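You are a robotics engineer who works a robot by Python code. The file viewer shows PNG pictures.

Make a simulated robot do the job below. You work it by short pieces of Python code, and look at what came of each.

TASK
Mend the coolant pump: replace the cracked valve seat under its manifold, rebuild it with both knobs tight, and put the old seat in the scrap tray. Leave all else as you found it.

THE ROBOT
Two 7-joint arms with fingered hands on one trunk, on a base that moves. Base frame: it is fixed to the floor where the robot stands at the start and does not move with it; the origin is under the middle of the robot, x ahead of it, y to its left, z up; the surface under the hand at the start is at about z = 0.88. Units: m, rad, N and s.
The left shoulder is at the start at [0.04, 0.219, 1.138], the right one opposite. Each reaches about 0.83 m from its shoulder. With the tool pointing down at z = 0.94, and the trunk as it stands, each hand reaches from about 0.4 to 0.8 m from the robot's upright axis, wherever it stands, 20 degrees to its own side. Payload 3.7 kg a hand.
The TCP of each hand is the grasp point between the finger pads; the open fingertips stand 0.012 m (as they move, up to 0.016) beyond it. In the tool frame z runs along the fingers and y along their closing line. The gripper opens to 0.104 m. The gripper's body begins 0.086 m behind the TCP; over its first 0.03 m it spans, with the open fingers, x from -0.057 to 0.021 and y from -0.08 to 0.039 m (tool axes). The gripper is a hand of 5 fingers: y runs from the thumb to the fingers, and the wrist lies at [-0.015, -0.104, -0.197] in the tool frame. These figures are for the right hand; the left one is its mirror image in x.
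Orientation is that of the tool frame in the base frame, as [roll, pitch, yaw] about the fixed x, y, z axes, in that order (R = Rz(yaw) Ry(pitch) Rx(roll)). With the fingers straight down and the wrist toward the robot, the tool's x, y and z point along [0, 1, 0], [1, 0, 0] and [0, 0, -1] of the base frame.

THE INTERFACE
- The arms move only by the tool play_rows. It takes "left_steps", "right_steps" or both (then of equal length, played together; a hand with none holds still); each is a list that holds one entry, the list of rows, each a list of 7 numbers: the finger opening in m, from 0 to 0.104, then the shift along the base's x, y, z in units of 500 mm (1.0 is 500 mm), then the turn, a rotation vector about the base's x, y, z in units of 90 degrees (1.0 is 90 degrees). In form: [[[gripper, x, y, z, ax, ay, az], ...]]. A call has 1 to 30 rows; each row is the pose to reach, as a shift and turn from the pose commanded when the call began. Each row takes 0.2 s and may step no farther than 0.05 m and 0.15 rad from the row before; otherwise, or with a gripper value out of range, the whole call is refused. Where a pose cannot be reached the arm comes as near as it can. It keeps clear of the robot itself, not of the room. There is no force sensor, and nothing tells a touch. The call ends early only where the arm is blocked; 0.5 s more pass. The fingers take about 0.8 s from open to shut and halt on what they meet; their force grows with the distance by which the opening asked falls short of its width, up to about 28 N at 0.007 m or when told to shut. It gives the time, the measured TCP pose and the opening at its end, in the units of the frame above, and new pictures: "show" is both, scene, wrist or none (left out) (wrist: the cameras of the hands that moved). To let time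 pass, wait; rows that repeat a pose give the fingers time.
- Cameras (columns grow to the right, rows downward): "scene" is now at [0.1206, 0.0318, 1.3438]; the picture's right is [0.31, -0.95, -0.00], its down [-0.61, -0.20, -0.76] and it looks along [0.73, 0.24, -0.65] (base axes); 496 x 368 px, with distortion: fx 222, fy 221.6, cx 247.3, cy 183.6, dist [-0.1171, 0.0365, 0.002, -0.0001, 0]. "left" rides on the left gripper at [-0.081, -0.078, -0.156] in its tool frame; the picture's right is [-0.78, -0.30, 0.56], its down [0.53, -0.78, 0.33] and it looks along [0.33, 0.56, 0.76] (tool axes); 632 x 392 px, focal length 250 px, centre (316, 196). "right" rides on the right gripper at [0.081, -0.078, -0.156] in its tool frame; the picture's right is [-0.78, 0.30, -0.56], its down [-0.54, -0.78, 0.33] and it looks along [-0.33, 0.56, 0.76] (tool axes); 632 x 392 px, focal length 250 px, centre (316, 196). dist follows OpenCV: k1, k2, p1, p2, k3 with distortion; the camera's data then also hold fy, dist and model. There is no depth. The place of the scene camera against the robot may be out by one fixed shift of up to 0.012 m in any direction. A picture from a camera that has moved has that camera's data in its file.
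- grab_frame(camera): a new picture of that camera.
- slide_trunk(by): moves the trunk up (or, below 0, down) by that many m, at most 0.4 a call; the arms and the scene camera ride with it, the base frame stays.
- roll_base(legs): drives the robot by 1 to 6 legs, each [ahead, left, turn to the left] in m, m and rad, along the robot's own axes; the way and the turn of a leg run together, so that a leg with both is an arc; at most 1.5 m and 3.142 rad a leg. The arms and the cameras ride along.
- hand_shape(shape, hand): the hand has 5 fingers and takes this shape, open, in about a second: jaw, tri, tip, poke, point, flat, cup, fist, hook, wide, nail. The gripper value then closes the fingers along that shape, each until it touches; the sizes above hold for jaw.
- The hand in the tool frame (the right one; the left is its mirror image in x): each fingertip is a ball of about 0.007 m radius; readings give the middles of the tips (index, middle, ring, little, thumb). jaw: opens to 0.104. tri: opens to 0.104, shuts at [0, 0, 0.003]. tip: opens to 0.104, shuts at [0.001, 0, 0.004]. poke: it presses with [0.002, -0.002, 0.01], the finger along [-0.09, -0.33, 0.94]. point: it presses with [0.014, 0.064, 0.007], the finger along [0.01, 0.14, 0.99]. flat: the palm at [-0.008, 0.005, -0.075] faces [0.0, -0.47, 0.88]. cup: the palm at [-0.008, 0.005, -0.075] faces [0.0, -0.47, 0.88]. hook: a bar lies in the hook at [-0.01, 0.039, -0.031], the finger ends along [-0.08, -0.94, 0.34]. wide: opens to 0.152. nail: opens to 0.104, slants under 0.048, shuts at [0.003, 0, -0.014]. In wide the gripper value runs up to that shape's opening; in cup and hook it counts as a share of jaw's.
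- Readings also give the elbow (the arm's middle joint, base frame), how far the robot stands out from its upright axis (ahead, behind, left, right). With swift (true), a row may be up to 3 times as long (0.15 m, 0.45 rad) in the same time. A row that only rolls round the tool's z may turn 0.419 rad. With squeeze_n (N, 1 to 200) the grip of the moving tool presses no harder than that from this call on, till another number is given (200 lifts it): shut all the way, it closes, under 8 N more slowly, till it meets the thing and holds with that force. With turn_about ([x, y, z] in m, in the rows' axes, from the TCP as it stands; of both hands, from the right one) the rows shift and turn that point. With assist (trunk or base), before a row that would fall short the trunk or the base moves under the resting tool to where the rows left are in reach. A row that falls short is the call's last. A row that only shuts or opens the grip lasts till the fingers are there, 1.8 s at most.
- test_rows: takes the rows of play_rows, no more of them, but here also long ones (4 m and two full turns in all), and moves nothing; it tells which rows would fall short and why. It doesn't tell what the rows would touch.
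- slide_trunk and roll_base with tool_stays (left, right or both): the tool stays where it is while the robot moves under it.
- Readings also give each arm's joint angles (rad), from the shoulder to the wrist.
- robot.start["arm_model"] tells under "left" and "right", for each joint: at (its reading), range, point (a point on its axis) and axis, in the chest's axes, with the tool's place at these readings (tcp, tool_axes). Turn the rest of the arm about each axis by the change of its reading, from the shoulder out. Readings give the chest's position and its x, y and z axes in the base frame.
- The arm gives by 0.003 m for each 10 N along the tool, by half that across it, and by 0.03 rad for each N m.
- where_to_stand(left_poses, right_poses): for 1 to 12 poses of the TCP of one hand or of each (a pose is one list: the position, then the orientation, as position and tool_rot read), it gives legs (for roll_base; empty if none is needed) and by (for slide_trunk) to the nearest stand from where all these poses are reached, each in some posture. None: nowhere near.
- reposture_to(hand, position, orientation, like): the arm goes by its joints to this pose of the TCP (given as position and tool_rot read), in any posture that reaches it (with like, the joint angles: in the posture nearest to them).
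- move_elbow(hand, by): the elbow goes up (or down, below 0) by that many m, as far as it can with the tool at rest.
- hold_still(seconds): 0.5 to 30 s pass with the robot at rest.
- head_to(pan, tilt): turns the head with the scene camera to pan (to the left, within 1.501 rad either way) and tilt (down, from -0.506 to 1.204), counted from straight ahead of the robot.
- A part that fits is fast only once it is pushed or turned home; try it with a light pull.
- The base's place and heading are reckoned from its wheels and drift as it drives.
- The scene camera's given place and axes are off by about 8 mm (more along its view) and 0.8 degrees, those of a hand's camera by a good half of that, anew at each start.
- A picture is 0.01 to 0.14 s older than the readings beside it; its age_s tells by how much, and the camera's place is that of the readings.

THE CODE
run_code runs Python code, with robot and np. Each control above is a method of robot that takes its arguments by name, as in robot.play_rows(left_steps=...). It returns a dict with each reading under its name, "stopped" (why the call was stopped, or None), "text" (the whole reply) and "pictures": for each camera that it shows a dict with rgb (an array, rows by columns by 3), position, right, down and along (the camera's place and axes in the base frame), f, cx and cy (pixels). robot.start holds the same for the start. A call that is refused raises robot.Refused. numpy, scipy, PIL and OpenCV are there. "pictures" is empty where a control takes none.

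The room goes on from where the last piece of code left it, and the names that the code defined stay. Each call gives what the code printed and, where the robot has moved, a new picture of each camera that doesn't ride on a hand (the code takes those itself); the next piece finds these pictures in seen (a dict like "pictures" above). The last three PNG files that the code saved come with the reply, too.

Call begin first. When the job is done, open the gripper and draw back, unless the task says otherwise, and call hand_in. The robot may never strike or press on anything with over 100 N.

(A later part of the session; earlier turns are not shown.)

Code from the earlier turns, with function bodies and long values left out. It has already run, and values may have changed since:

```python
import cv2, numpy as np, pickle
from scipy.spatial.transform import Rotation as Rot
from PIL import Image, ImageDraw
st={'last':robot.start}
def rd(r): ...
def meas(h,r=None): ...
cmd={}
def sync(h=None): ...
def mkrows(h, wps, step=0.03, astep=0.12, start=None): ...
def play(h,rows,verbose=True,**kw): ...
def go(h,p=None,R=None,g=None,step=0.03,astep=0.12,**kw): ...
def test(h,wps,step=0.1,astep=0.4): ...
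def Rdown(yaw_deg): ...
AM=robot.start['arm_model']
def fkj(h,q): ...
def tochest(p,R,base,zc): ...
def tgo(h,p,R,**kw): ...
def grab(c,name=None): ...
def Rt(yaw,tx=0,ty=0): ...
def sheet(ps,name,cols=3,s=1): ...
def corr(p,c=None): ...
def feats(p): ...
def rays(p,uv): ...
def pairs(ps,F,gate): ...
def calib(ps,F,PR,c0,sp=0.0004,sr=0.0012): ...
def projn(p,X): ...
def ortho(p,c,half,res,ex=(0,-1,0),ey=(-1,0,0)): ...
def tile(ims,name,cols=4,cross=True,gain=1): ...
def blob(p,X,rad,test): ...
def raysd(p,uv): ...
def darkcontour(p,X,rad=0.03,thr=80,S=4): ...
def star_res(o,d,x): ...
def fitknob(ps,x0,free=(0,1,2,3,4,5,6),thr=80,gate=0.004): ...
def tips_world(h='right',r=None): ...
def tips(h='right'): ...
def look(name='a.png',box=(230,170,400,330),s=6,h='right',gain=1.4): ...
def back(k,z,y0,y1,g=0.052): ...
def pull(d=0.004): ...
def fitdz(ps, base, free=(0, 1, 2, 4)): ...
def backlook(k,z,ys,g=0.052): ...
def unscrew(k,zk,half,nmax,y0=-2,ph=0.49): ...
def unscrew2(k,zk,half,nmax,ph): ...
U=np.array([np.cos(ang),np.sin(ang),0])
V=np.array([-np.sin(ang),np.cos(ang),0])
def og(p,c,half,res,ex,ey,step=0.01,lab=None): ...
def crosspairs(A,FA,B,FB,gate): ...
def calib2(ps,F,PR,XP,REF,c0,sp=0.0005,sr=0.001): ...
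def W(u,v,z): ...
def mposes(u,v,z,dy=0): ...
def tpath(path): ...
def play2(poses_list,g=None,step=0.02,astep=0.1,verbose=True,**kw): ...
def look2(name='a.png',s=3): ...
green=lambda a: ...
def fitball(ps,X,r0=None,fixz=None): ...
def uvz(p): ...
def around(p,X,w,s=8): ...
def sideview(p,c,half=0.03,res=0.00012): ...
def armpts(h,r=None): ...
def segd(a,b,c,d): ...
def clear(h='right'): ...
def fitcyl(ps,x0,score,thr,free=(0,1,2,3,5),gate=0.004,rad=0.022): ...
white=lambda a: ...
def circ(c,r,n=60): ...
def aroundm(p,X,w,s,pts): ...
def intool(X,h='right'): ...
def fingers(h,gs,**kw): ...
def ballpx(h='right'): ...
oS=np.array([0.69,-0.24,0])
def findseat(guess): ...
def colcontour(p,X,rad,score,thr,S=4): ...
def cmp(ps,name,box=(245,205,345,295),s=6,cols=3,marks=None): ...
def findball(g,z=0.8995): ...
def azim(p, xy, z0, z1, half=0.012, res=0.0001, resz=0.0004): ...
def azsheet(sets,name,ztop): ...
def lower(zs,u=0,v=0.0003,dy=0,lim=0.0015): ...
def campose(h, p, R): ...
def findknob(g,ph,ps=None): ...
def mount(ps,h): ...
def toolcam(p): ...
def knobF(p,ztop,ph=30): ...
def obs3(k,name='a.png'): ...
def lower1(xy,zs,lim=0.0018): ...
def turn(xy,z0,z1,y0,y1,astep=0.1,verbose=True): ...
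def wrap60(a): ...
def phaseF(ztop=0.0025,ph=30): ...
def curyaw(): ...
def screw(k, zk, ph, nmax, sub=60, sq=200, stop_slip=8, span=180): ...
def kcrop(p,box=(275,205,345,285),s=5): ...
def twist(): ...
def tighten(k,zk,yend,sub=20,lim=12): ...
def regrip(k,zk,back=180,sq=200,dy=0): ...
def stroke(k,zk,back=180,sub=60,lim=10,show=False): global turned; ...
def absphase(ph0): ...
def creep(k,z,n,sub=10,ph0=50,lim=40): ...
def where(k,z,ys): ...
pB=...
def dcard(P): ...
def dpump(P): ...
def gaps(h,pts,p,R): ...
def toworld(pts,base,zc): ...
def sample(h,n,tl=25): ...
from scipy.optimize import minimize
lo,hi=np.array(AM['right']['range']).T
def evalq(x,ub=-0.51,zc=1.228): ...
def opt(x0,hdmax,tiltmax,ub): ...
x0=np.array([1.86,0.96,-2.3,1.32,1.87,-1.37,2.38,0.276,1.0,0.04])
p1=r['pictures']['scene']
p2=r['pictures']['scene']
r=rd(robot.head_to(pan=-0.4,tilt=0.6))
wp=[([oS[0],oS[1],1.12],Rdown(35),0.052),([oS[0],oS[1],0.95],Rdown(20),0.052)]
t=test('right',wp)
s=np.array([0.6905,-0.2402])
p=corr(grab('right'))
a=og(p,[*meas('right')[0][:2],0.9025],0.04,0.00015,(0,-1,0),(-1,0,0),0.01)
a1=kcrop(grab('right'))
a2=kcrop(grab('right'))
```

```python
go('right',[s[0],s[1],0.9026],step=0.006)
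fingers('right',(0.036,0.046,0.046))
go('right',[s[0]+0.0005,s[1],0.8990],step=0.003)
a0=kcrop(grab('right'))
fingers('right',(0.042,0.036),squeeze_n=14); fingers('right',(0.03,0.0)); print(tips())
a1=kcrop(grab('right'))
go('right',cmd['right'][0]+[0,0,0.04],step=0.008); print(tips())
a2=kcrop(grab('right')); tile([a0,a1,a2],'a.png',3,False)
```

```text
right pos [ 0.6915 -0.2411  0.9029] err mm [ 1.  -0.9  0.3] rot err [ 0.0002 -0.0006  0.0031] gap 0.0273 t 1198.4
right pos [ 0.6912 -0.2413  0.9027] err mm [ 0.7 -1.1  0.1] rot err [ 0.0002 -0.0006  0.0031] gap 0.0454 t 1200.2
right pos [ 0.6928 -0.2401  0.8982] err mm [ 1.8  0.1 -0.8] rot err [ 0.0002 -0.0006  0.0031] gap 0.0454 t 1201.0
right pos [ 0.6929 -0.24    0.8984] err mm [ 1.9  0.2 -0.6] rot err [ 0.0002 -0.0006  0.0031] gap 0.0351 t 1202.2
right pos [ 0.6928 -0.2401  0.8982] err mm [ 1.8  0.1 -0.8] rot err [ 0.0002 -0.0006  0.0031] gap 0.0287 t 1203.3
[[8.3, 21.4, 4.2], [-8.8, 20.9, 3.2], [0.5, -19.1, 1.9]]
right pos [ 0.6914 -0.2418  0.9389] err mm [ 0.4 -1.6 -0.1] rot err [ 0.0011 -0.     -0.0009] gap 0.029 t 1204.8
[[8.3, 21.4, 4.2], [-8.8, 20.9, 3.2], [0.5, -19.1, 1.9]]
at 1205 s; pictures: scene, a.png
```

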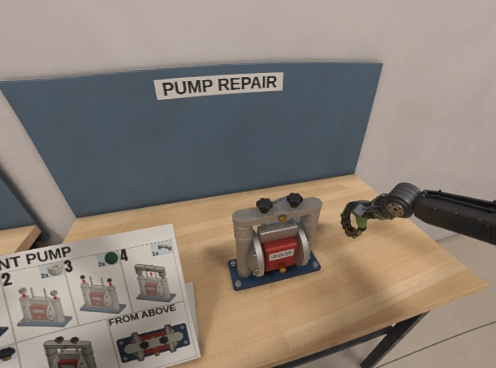

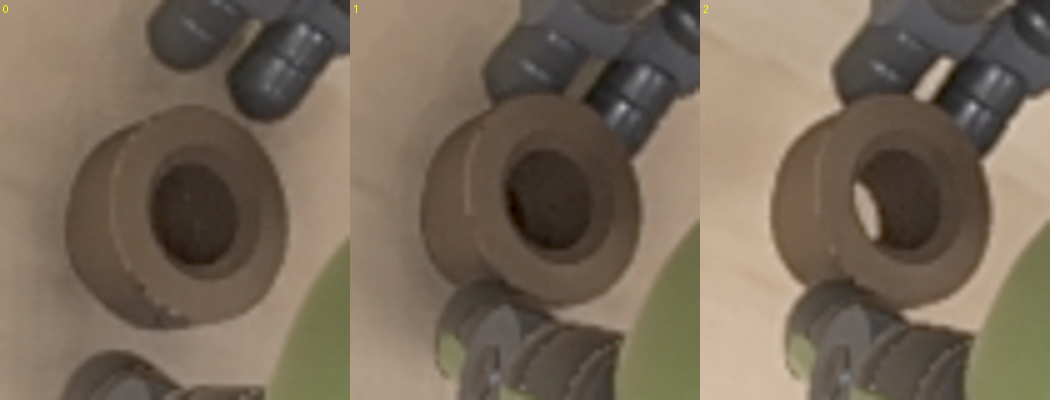

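```python
def basepose():
    b=st['last']['robot x, y, heading']; return np.array(b)
bT=np.r_[W(-0.51,0.40,0)[:2],np.radians(76)]
def pre(p,R):
    b=basepose(); d=b[2]-bT[2]; Rz=Rot.from_euler('z',d)
    return Rz.apply(np.array(p)-[bT[0],bT[1],0])+[b[0],b[1],0],Rz*R
RT=Rt(-68,12,-6)
ph_,Rh_=pre(W(0.10,0.50,1.24),RT); print(ph_,uvz(ph_))
go('right',[s[0],s[1],1.15],step=0.02)
yh=-68-np.degrees(bT[2]-basepose()[2])
wp=[([s[0]-0.02,s[1]+0.02,1.24],Rdown(0),None),(ph_,Rt(-55,6,-3),None),(ph_,Rh_,None)]
print(yh,test('right',wp))
print(test('right',wp+[(pre(W(0.10,0.50,0.908),RT)[0],Rh_,None)]))
```

```text
[ 0.6397 -0.1675  1.24  ] [-0.0032 -0.1706  1.24  ]
right pos [ 0.6914 -0.2403  1.1513] err mm [ 0.9 -0.1  1.3] rot err [0.     0.0028 0.0031] gap 0.0284 t 1207.5
-113.17487062196172 right hand would fall short: row 7 (row 7: joint 3, 6 at its end (1 is at the shoulder); short by 0.002 m and 0.244 rad; another posture of the arm reaches the last pose; with assist the robot looks for a place from which the rows are in reach)
right fingertips at the last pose, as now bent (base frame): [[0.641, -0.188, 1.231], [0.624, -0.182, 1.234], [0.621, -0.169, 1.307], [0.61, -0.165, 1.313], [0.648, -0.15, 1.242]]
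right hand would fall short: row 7 (row 7: joint 3, 6 at its end (1 is at the shoulder); short by 0.002 m and 0.244 rad; another posture of the arm reaches the last pose; with assist the robot looks for a place from which the rows are in reach)
right fingertips at the last pose, as now bent (base frame): [[0.641, -0.188, 0.899], [0.624, -0.182, 0.902], [0.621, -0.169, 0.975], [0.61, -0.165, 0.981], [0.648, -0.15, 0.91]]
at 1208 s; pictures: scene
```

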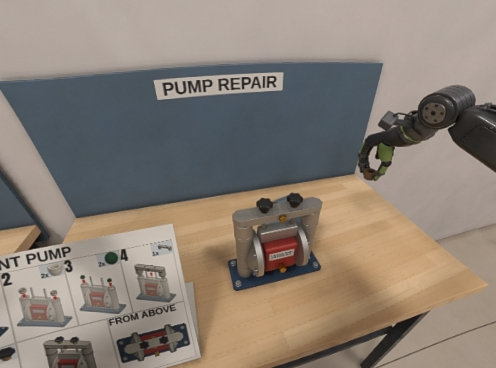

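```python
baseT=(bT[0],bT[1],76)
def swivel(p,R,q0,zc=1.23,base=None):
    base=base or baseT
    pc,Rc=tochest(p,R,base,zc); out=[]
    for q3 in np.arange(-2.5,-1.5,0.1):
        q=np.array(q0,float); q[2]=q3
        for it in range(40):
            pp,RR,pts,J=fkj('right',q); e=np.r_[pc-pp,0.3*cv2.Rodrigues(Rc@RR.T)[0].ravel()]
            if np.linalg.norm(e)<5e-4: break
            J=J.copy();J[3:]*=0.3;J[:,2]=0; dq=J.T@np.linalg.solve(J@J.T+1e-5*np.eye(6),e); q=q+dq*min(1,0.3/np.abs(dq).max())
        else: continue
        m=np.minimum(q-lo,hi-q).min()
        if m>0.03: out.append((round(q3,1),gaps('right',toworld(pts,base,zc),p,R).min(),m,q))
    return out
for z in (1.22,1.15,1.08,1.0,0.95,0.908):
    for yaw in (-20,-40,-55,-68):
        o=swivel(W(0.10,0.50,z),Rt(yaw,12,-6),[1.9,1.0,-2.3,1.3,1.8,-1.5,2.6+np.radians(-68-yaw)])
        print(z,yaw,' '.join('%.1f:%d/%d'%(a,b*1000,c*100) for a,b,c,_ in o))
```

```text
1.22 -20 -2.5:125/6 -2.4:125/9 -2.3:125/4
1.22 -40 -2.5:124/5
1.22 -55 
1.22 -68 
1.15 -20 -2.5:97/6 -2.4:97/16 -2.3:97/14 -2.2:97/9 -2.1:97/5
1.15 -40 -2.5:96/6 -2.4:96/11 -2.3:96/7
1.15 -55 -2.5:95/6 -2.4:95/7
1.15 -68 -2.5:94/6 -2.4:94/4
1.08 -20 -2.5:86/6 -2.4:86/16 -2.3:86/26 -2.2:86/21 -2.1:86/17 -2.0:82/13 -1.9:73/9 -1.8:65/6
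1.08 -40 -2.5:85/6 -2.4:85/16 -2.3:85/19 -2.2:85/14 -2.1:85/10 -2.0:83/6
1.08 -55 -2.5:84/6 -2.4:84/16 -2.3:84/15 -2.2:84/11 -2.1:84/7 -2.0:83/3
1.08 -68 -2.5:83/6 -2.4:83/16 -2.3:83/13 -2.2:83/9 -2.1:83/5
1.0 -20 -2.5:67/6 -2.4:67/16 -2.3:67/26 -2.2:67/36 -2.1:66/32 -2.0:57/28 -1.9:48/25 -1.8:40/21 -1.7:32/18 -1.6:24/15
1.0 -40 -2.5:73/6 -2.4:73/16 -2.3:73/26 -2.2:73/30 -2.1:67/26 -2.0:58/22 -1.9:49/18 -1.8:40/14 -1.7:32/11 -1.6:24/7
1.0 -55 -2.5:72/6 -2.4:72/16 -2.3:72/26 -2.2:72/27 -2.1:67/23 -2.0:58/19 -1.9:49/15 -1.8:40/11 -1.7:32/8 -1.6:24/4
1.0 -68 -2.5:71/6 -2.4:71/16 -2.3:71/20 -2.2:71/19 -2.1:66/18 -2.0:57/17 -1.9:49/14 -1.8:40/10 -1.7:32/6 -1.6:24/3
0.95 -20 -2.5:45/6 -2.4:45/16 -2.3:44/26 -2.2:44/36 -2.1:43/42 -2.0:41/38 -1.9:33/35 -1.8:24/31 -1.7:16/28 -1.6:7/25
0.95 -40 -2.5:59/6 -2.4:58/16 -2.3:57/26 -2.2:55/36 -2.1:50/36 -2.0:41/32 -1.9:33/28 -1.8:24/25 -1.7:16/21 -1.6:7/17
0.95 -55 -2.5:65/6 -2.4:65/16 -2.3:65/26 -2.2:59/34 -2.1:50/33 -2.0:41/29 -1.9:32/25 -1.8:24/21 -1.7:16/18 -1.6:7/14
0.95 -68 -2.5:64/6 -2.4:64/16 -2.3:64/19 -2.2:58/18 -2.1:49/18 -2.0:40/17 -1.9:32/17 -1.8:24/17 -1.7:16/17 -1.6:7/13
0.908 -20 -2.5:32/6 -2.4:32/16 -2.3:31/26 -2.2:30/36 -2.1:28/46 -2.0:26/47 -1.9:19/43 -1.8:10/40 -1.7:1/36 -1.6:-6/33
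0.908 -40 -2.5:44/6 -2.4:42/16 -2.3:41/26 -2.2:39/36 -2.1:36/45 -2.0:27/41 -1.9:18/37 -1.8:10/33 -1.7:1/29 -1.6:-7/26
0.908 -55 -2.5:51/6 -2.4:50/16 -2.3:48/26 -2.2:44/34 -2.1:35/34 -2.0:26/34 -1.9:18/34 -1.8:10/30 -1.7:1/26 -1.6:-7/23
0.908 -68 -2.5:57/6 -2.4:55/16 -2.3:51/20 -2.2:43/19 -2.1:34/18 -2.0:26/18 -1.9:17/17 -1.8:9/17 -1.7:1/17 -1.6:-7/18
at 1208 s; pictures: none, as the robot has not moved
```

```python
ph_,Rh_=pre(W(0.10,0.50,1.235),Rt(-10,16,-6))
wp=[([s[0]-0.02,s[1]+0.02,1.235],Rt(0,5,0),None),(ph_,Rh_,None)]
t=test('right',wp); print(t[:300])
if t.startswith('every'):
    play('right',mkrows('right',wp,0.02,0.08)); print(st['last']['right_joint angles'],[uvz(p).round(3) for p in armpts('right')[[1,3,5]]],tips())
    p,R=meas('right'); print(gaps('right',armpts('right'),p,R).round(3))
Image.fromarray(grab('right')['rgb']).save('a.png')
print(st['last']['stands out'],basepose(),uvz(np.r_[basepose()[:2],0]))
```

```text
every row is in reach
right fingertips at the last pose, as now bent (base frame): [[0.658, -0.178, 1.225], [0.644, -0.189, 1.227], [0.633, -0.189, 1.301], [0.625, -0.197, 1.307], [0.63, -0.152, 1.238]]
right pos [ 0.6413 -0.1665  1.2347] err mm [ 1.6342  0.9948 -0.3   ] rot err [-0.0084 -0.0031  0.0061] gap 0.0279 t 1211.6
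[2.45, 0.969, -2.143, 1.419, 1.635, -2.012, 1.717] [array([-0.431, -0.019,  1.231]), array([-0.261, -0.248,  1.373]), array([-0.009, -0.123,  1.455])] [[7.8, 19.5, 4.6], [-7.8, 20.8, 5.2], [0.7, -20.2, 2.1]]
[0.263 0.265 0.248 0.273 0.152 0.085 0.236]
[0.49, 0.291, 0.581, 0.543] [ 0.0396 -0.0191  0.538 ] [-0.5041  0.1916  0.    ]
at 1212 s; pictures: scene, a.png
```

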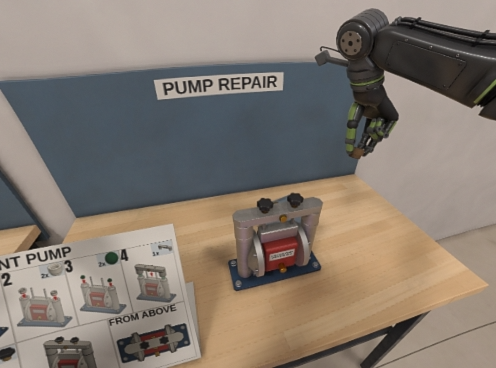

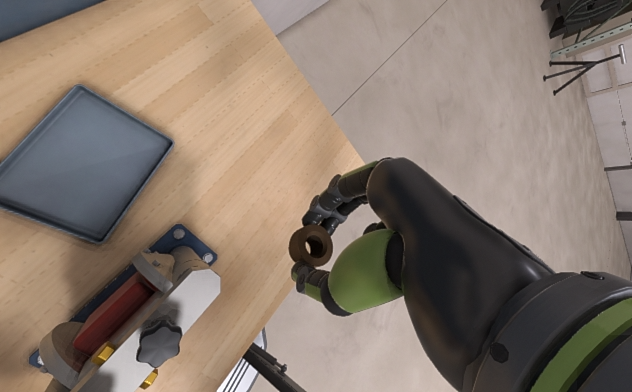

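```python
b=basepose(); d=bT[2]-b[2]
r=rd(robot.roll_base(legs=[[0,0,float(d)]])); print(r['stopped'],basepose()); sync()
r=rd(robot.head_to(pan=-0.75,tilt=0.95))
print(tips(),uvz(meas('right')[0]),uvz(meas('left')[0]))
Image.fromarray(r['pictures']['scene']['rgb']).resize((992,736),Image.LANCZOS).save('a.png'); Image.fromarray(grab('right')['rgb']).save('b.png'); Image.fromarray(grab('left')['rgb']).save('c.png')
```

```text
None [ 0.0403 -0.0216  1.37  ]
[[9.4, 20.0, 3.8], [-9.1, 21.0, 3.2], [-1.0, -18.6, 3.0]] [0.1029 0.3125 1.2345] [-0.4553  0.6559  1.2475]
at 1215 s; pictures: scene, a.png, b.png, c.png
```

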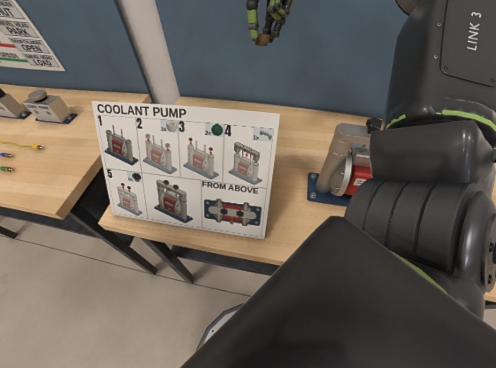

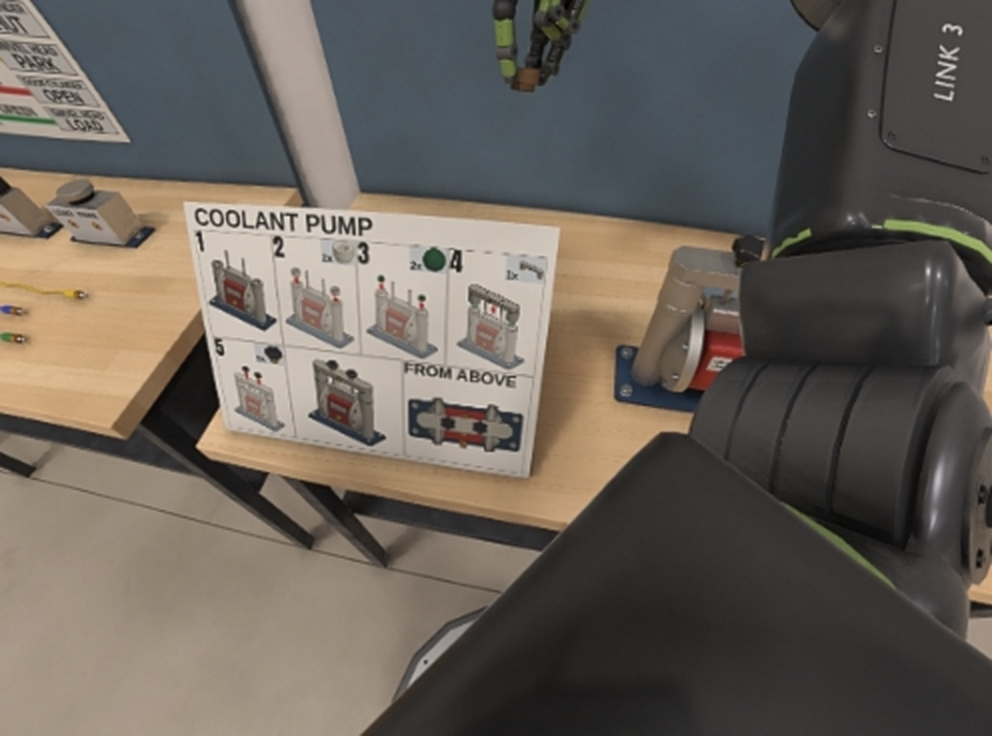

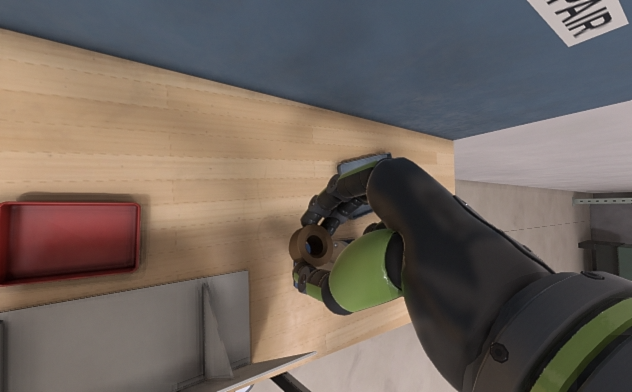

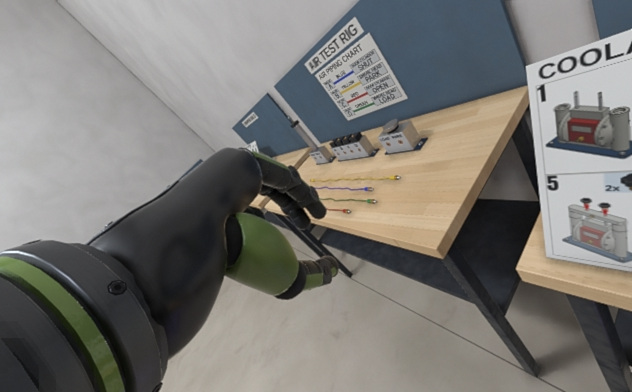

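```python
pC=corr(grab('right'))
b=basepose(); dW=0.19*V-0.004*U; c,sn=np.cos(b[2]),np.sin(b[2])
r=rd(robot.roll_base(legs=[[float(c*dW[0]+sn*dW[1]),float(-sn*dW[0]+c*dW[1]),0.0]])); print(r['stopped'],basepose(),uvz(np.r_[basepose()[:2],0])); sync()
r=rd(robot.head_to(pan=-0.95,tilt=0.6))
print(tips(),uvz(meas('right')[0]))
pD=corr(grab('right'))
Image.fromarray(pD['rgb']).resize((1264,784),Image.LANCZOS).save('b.png')
tile([og(p,W(0.08,0.48,0.912),0.13,0.0004,-V,-U,0.02) for p in (pB,pC,pD)],'a.png',3,False)
```

```text
None [-0.0325  0.1547  1.359 ] [-0.506   0.3797  0.    ]
[[8.5, 20.2, 2.7], [-8.5, 21.3, 3.0], [0.4, -20.3, 2.0]] [0.1001 0.5046 1.2343]
at 1219 s; pictures: scene, b.png, a.png
```

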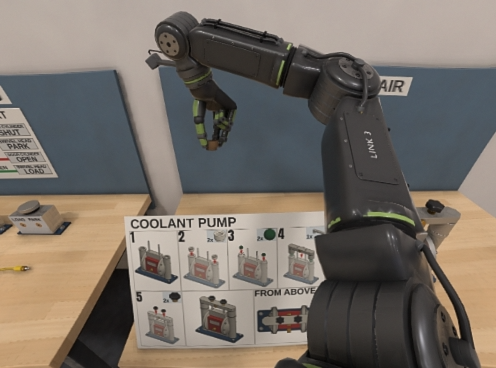

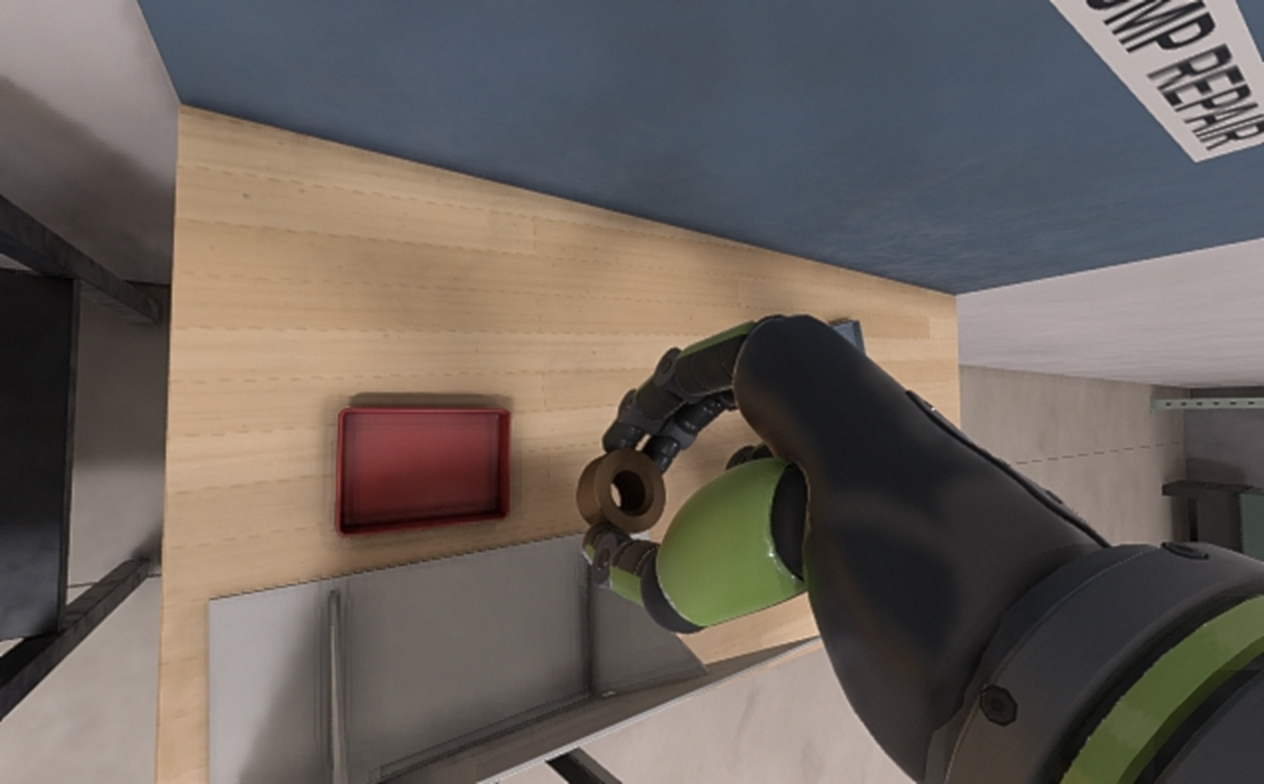

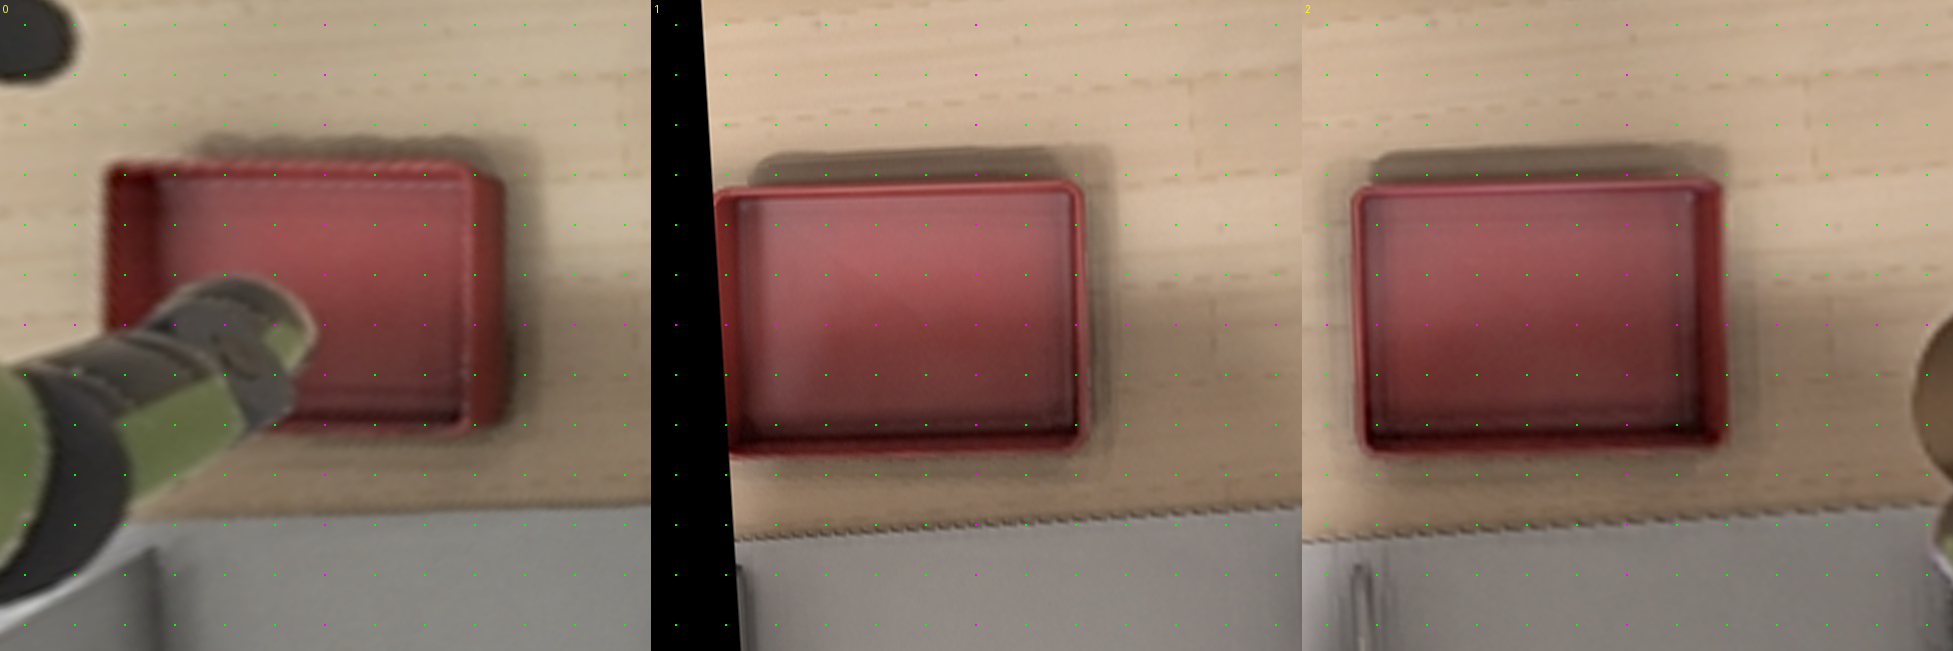

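```python
_dc=dcard
def dcard(P): return _dc(P-0.02*V+0.003*U)
def status():
    p,R=meas('right'); pts=armpts('right'); g=gaps('right',pts,p,R)
    print('tcp',uvz(p).round(4),'q',np.round(st['last']['right_joint angles'],2),'el',uvz(pts[3]).round(3),'wr',uvz(pts[5]).round(3),'gaps',(g*1000).round().astype(int),'chest',st['last']['chest position'][2]); return g.min()
status()
tu,tv=0.094,0.51
for z,yaw,tx in [(1.18,-15,14),(1.13,-25,12),(1.08,-40,12)]:
    if not tgo('right',W(tu,tv,z),Rt(yaw,tx,-6),step=0.015,astep=0.07,verbose=False): break
    status()
Image.fromarray(grab('right')['rgb']).resize((1264,784),Image.LANCZOS).save('a.png')
```

```text
tcp [0.1001 0.5046 1.2343] q [ 2.44  0.97 -2.14  1.41  1.64 -2.01  1.72] el [-0.02   0.262  1.372] wr [0.062 0.531 1.454] gaps [135 160 180 276 186 137 268] chest 1.2296
tcp [0.0948 0.5079 1.1784] q [ 2.36  1.01 -2.15  1.54  1.62 -1.96  1.95] el [-0.011  0.261  1.352] wr [0.053 0.544 1.398] gaps [122 142 162 220 139 104 223] chest 1.2297
tcp [0.0948 0.5079 1.1289] q [ 2.28  1.01 -2.21  1.58  1.63 -1.91  2.17] el [-0.004  0.268  1.341] wr [0.057 0.555 1.346] gaps [113 132 152 173 107  91 196] chest 1.2306
tcp [0.0946 0.5067 1.0789] q [ 2.16  1.01 -2.22  1.55  1.68 -1.86  2.45] el [0.003 0.279 1.323] wr [0.07  0.563 1.295] gaps [100 116 133 135  88  83 188] chest 1.2306
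at 1223 s; pictures: scene, a.png
```

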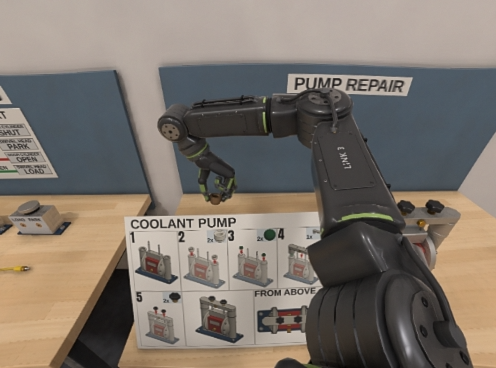

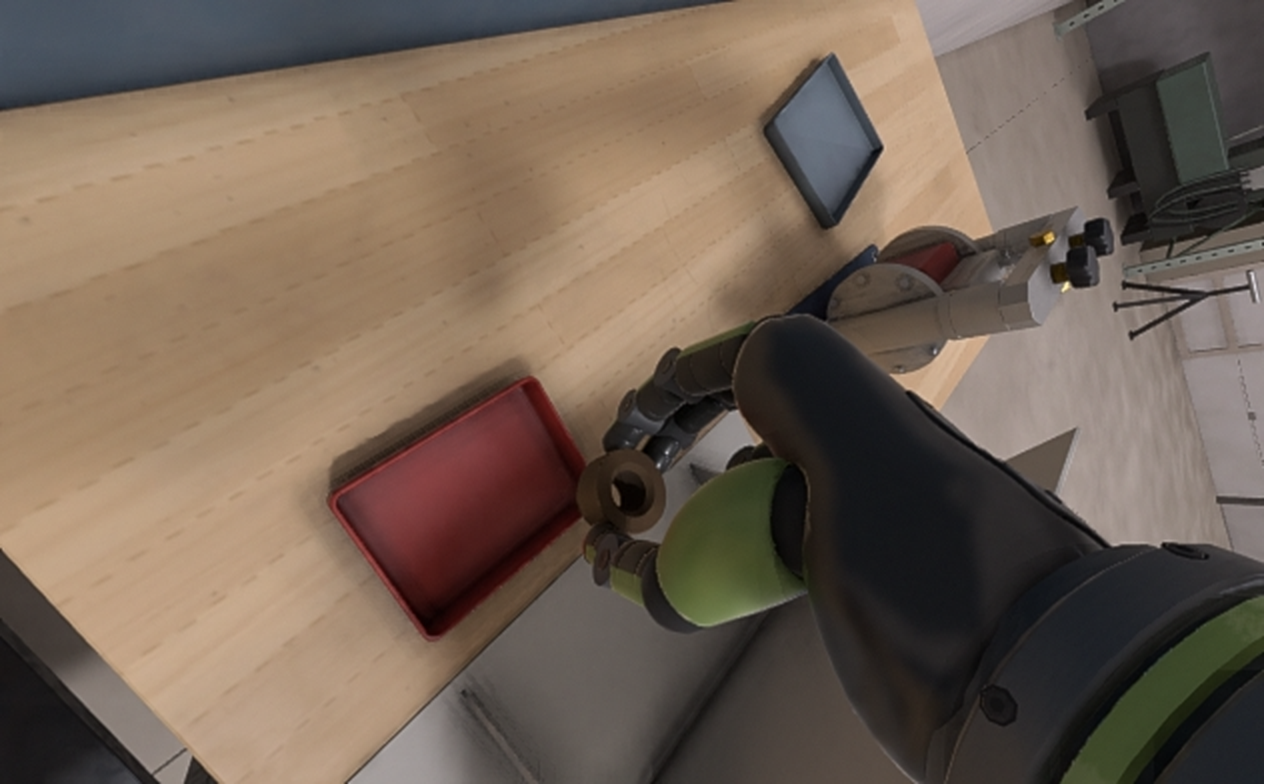

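```python
for z,yaw,tx in [(1.04,-50,12),(1.0,-58,12),(0.975,-62,12),(0.95,-64,12)]:
    if not tgo('right',W(tu,tv,z),Rt(yaw,tx,-6),step=0.012,astep=0.07,verbose=False): break
    if status()<0.048: break
pE=corr(grab('right'))
Image.fromarray(pE['rgb']).resize((1264,784),Image.LANCZOS).save('a.png')
tile([og(p,W(0.08,0.51,0.912),0.10,0.0003,-V,-U,0.02) for p in (pD,pE)],'b.png',2,False)
Image.fromarray(grab('left')['rgb']).save('c.png')
```

```text
tcp [0.0941 0.5082 1.0393] q [ 2.09  1.   -2.25  1.51  1.73 -1.79  2.61] el [0.005 0.287 1.311] wr [0.08  0.566 1.256] gaps [ 91 104 112 113  79  76 187] chest 1.2299
tcp [0.0932 0.5083 0.9999] q [ 1.99  0.99 -2.24  1.48  1.76 -1.72  2.73] el [0.009 0.296 1.295] wr [0.088 0.568 1.217] gaps [ 78  90  91  94  72  69 188] chest 1.2299
tcp [0.0933 0.5077 0.9744] q [ 1.94  0.98 -2.26  1.45  1.78 -1.66  2.79] el [0.01  0.302 1.287] wr [0.093 0.567 1.191] gaps [ 72  83  81  88  67  65 188] chest 1.2299
tcp [0.0941 0.5082 0.9492] q [ 1.87  0.96 -2.26  1.43  1.78 -1.61  2.81] el [0.012 0.308 1.276] wr [0.095 0.568 1.166] gaps [ 64  73  71  84  64  62 187] chest 1.2299
at 1227 s; pictures: scene, a.png, b.png, c.png
```

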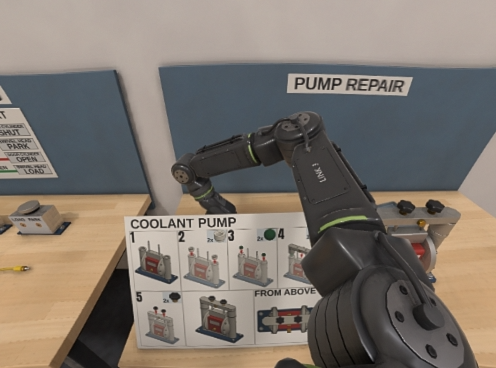

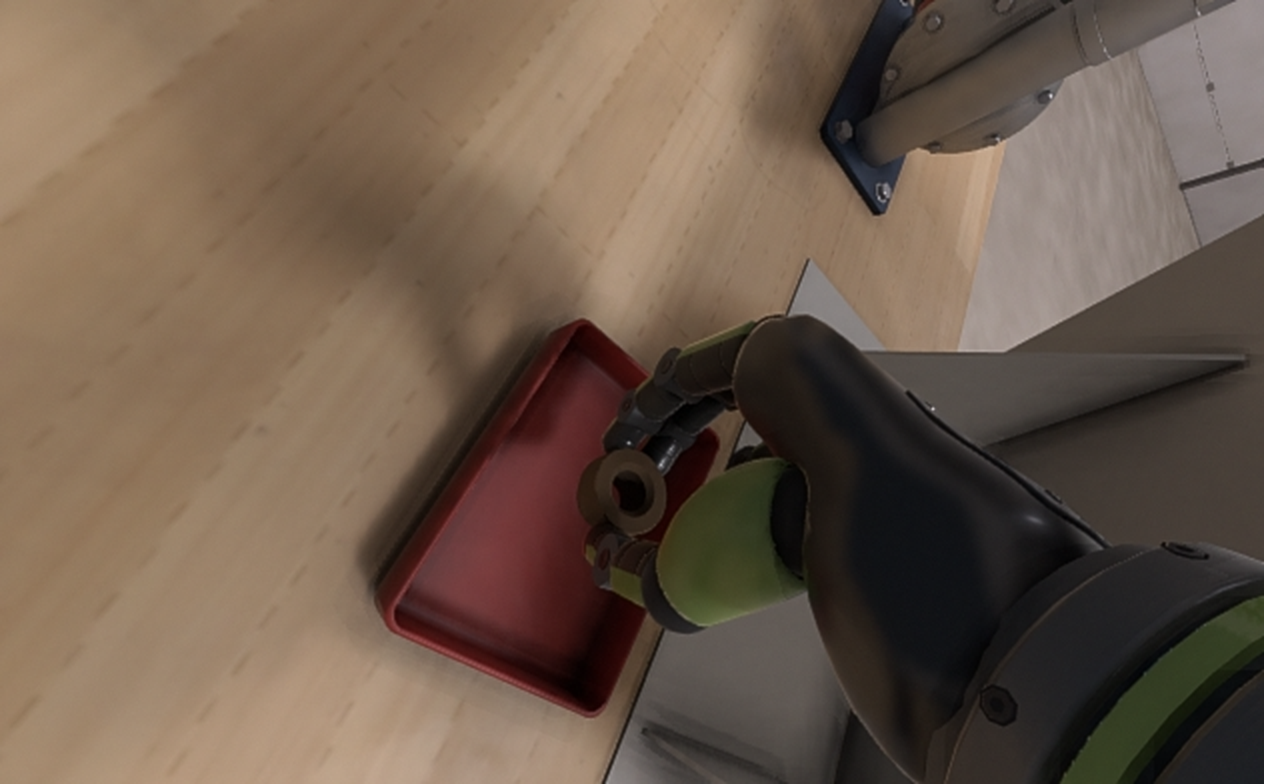

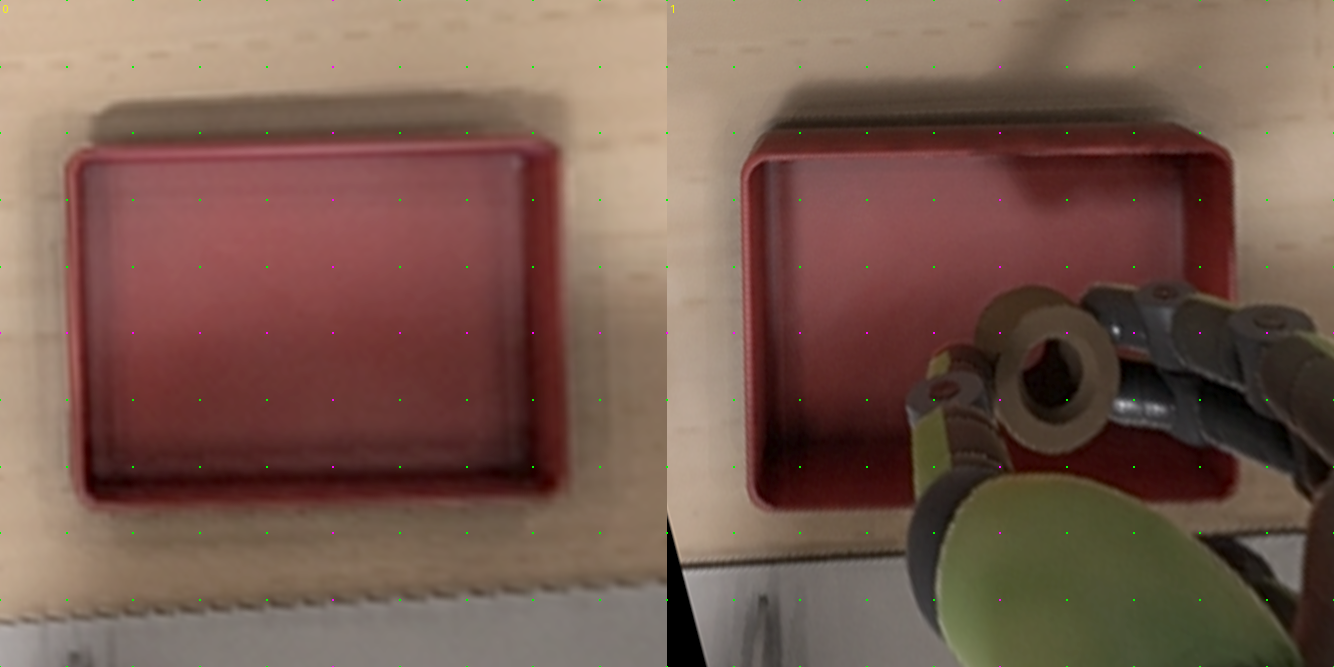

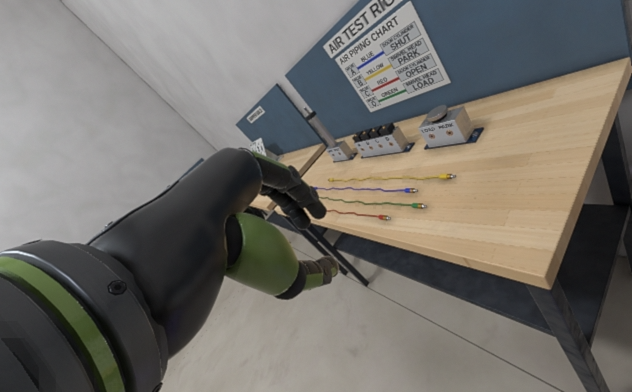

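```python
tu,tv=0.090,0.516
for z,yaw,tx,ty in [(0.93,-64,10,-5),(0.915,-64,8,-4)]:
    if not tgo('right',W(tu,tv,z),Rt(yaw,tx,ty),step=0.008,astep=0.05,verbose=False): break
    g=status()
    if g<0.035: break
if g>=0.035:
    for z in (0.910,0.907,0.905,0.9035):
        go('right',W(tu,tv,z),step=0.0015,verbose=False); e=(meas('right')[0]-cmd['right'][0])*1000; print(z,e.round(1),tips())
        if e[2]>1.2: break
    status()
pF=look('a.png',(200,140,420,380),4,gain=1.7)
```

```text
tcp [0.091  0.5133 0.9293] q [ 1.76  0.94 -2.17  1.41  1.72 -1.62  2.86] el [0.013 0.319 1.259] wr [0.086 0.579 1.144] gaps [ 51  58  56  70  56  55 178] chest 1.2324
tcp [0.09   0.514  0.9137] q [ 1.72  0.91 -2.18  1.38  1.7  -1.61  2.88] el [0.012 0.332 1.252] wr [0.081 0.587 1.126] gaps [ 45  51  47  63  51  51 171] chest 1.2324
0.91 [ 0.7 -2.  -0.7] [[7.2, 19.8, 3.1], [-8.7, 20.7, 3.1], [1.0, -20.3, 2.1]]
0.907 [ 0.3 -1.8 -0.8] [[7.2, 19.8, 3.1], [-8.7, 20.7, 3.1], [1.0, -20.3, 2.1]]
0.905 [ 1.7 -1.5  0.1] [[9.7, 19.4, 3.0], [-8.7, 20.7, 3.1], [0.8, -19.3, 1.7]]
0.9035 [ 1.9 -2.4  0.5] [[8.4, 18.7, 2.7], [-8.7, 20.7, 3.1], [0.8, -19.3, 1.7]]
tcp [0.0909 0.5131 0.904 ] q [ 1.69  0.9  -2.18  1.37  1.7  -1.59  2.88] el [0.012 0.334 1.247] wr [0.081 0.587 1.116] gaps [ 41  47  43  62  50  50 171] chest 1.2324
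at 1232 s; pictures: scene, a.png
```

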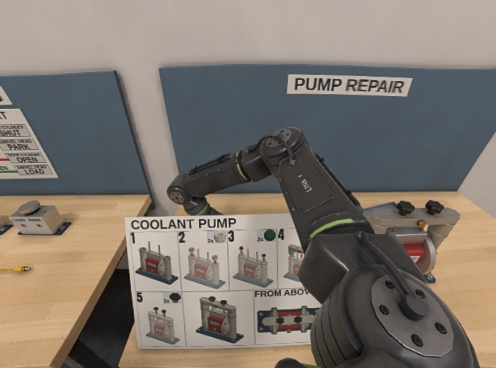

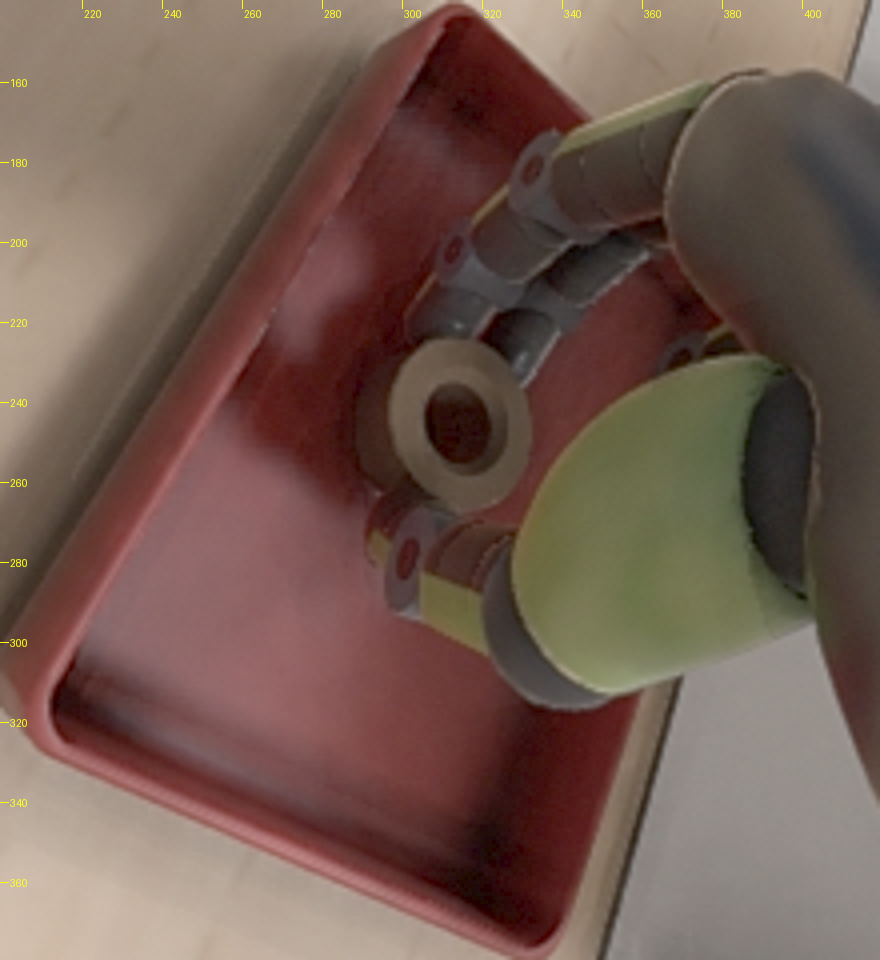

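```python
fingers('right',(0.030,0.034,0.039,0.046,0.046)); a0=kcrop(grab('right'))
go('right',W(tu,tv,0.93),step=0.006,verbose=False); status()
go('right',W(0.094,0.51,0.96),Rt(-63,12,-6),step=0.01,verbose=False); status()
pF=look('a.png',(170,130,420,380),4,gain=1.6); Image.fromarray(a0).save('b.png')
```

```text
right pos [0.4712 0.5018 0.9037] err mm [ 2.0226 -2.2903  0.2   ] rot err [ 0.0008 -0.0016 -0.0028] gap 0.0454 t 1233.8
tcp [0.0891 0.5137 0.9296] q [ 1.74  0.92 -2.16  1.4   1.7  -1.65  2.88] el [0.012 0.326 1.258] wr [0.082 0.587 1.142] gaps [ 50  56  52  66  53  53 173] chest 1.2324
tcp [0.095  0.5088 0.9594] q [ 1.84  0.99 -2.17  1.44  1.73 -1.67  2.81] el [0.013 0.301 1.271] wr [0.094 0.567 1.177] gaps [ 60  69  73  85  66  64 189] chest 1.2314
at 1236 s; pictures: scene, a.png, b.png
```

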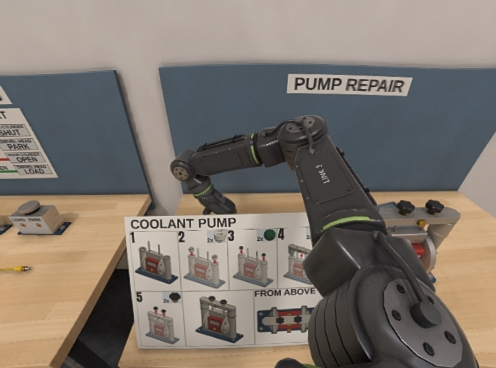

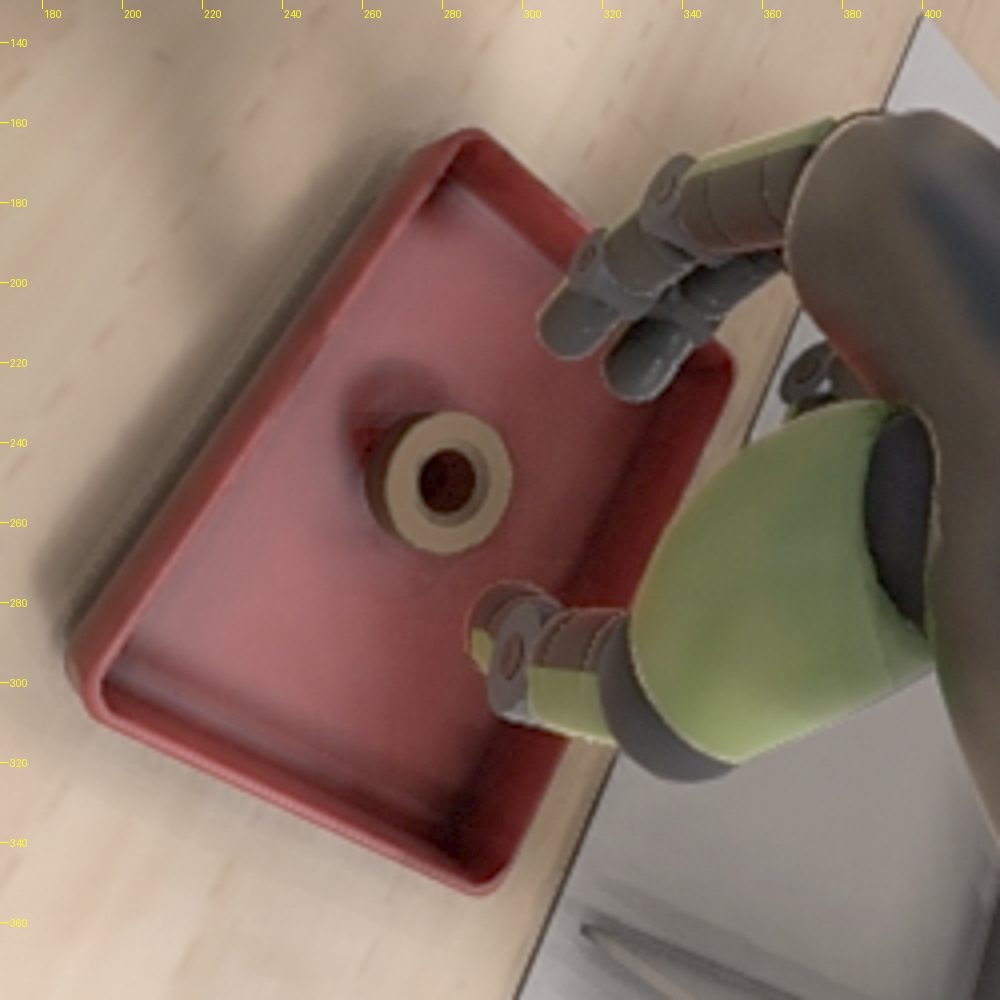

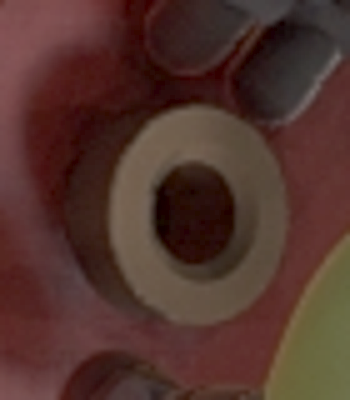

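```python
tu,tv=0.094,0.51
for z,yaw,tx in [(1.0,-58,12),(1.04,-50,12),(1.08,-40,12),(1.13,-25,12),(1.18,-15,14),(1.235,-5,18)]:
    if not tgo('right',W(tu,tv,z),Rt(yaw,tx,-6),step=0.015,astep=0.07,verbose=False): break
    if status()<0.045: break
pG=corr(grab('right')); Image.fromarray(pG['rgb']).resize((1264,784),Image.LANCZOS).save('a.png')
tile([og(p,W(0.05,0.51,0.912),0.14,0.0004,-V,-U,0.02) for p in (pD,pG)],'b.png',2,False)
```

```text
tcp [0.0942 0.5083 1.    ] q [ 1.92  1.02 -2.14  1.48  1.71 -1.77  2.74] el [0.011 0.291 1.284] wr [0.089 0.566 1.217] gaps [ 70  80  90  95  73  70 190] chest 1.2314
tcp [0.0938 0.5062 1.0391] q [ 2.03  1.02 -2.16  1.51  1.69 -1.83  2.62] el [0.009 0.285 1.301] wr [0.082 0.566 1.258] gaps [ 83  96 111 114  79  76 187] chest 1.2302
tcp [0.0933 0.507  1.0789] q [ 2.11  1.03 -2.12  1.54  1.65 -1.9   2.45] el [0.005 0.278 1.313] wr [0.072 0.563 1.298] gaps [ 92 106 126 138  87  82 188] chest 1.2302
tcp [0.0935 0.5073 1.1296] q [ 2.2   1.04 -2.08  1.57  1.58 -1.97  2.18] el [0.001 0.268 1.327] wr [0.056 0.556 1.348] gaps [102 119 139 175 106  90 195] chest 1.2302
tcp [0.0948 0.5076 1.1797] q [ 2.29  1.03 -2.05  1.53  1.58 -2.01  1.96] el [-0.006  0.262  1.341] wr [0.055 0.543 1.398] gaps [113 132 152 221 140 104 225] chest 1.2297
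tcp [0.0936 0.5087 1.2353] q [ 2.41  0.98 -2.07  1.41  1.64 -2.02  1.69] el [-0.017  0.26   1.365] wr [0.061 0.528 1.457] gaps [131 154 174 278 184 133 267] chest 1.2291
at 1243 s; pictures: scene, a.png, b.png
```

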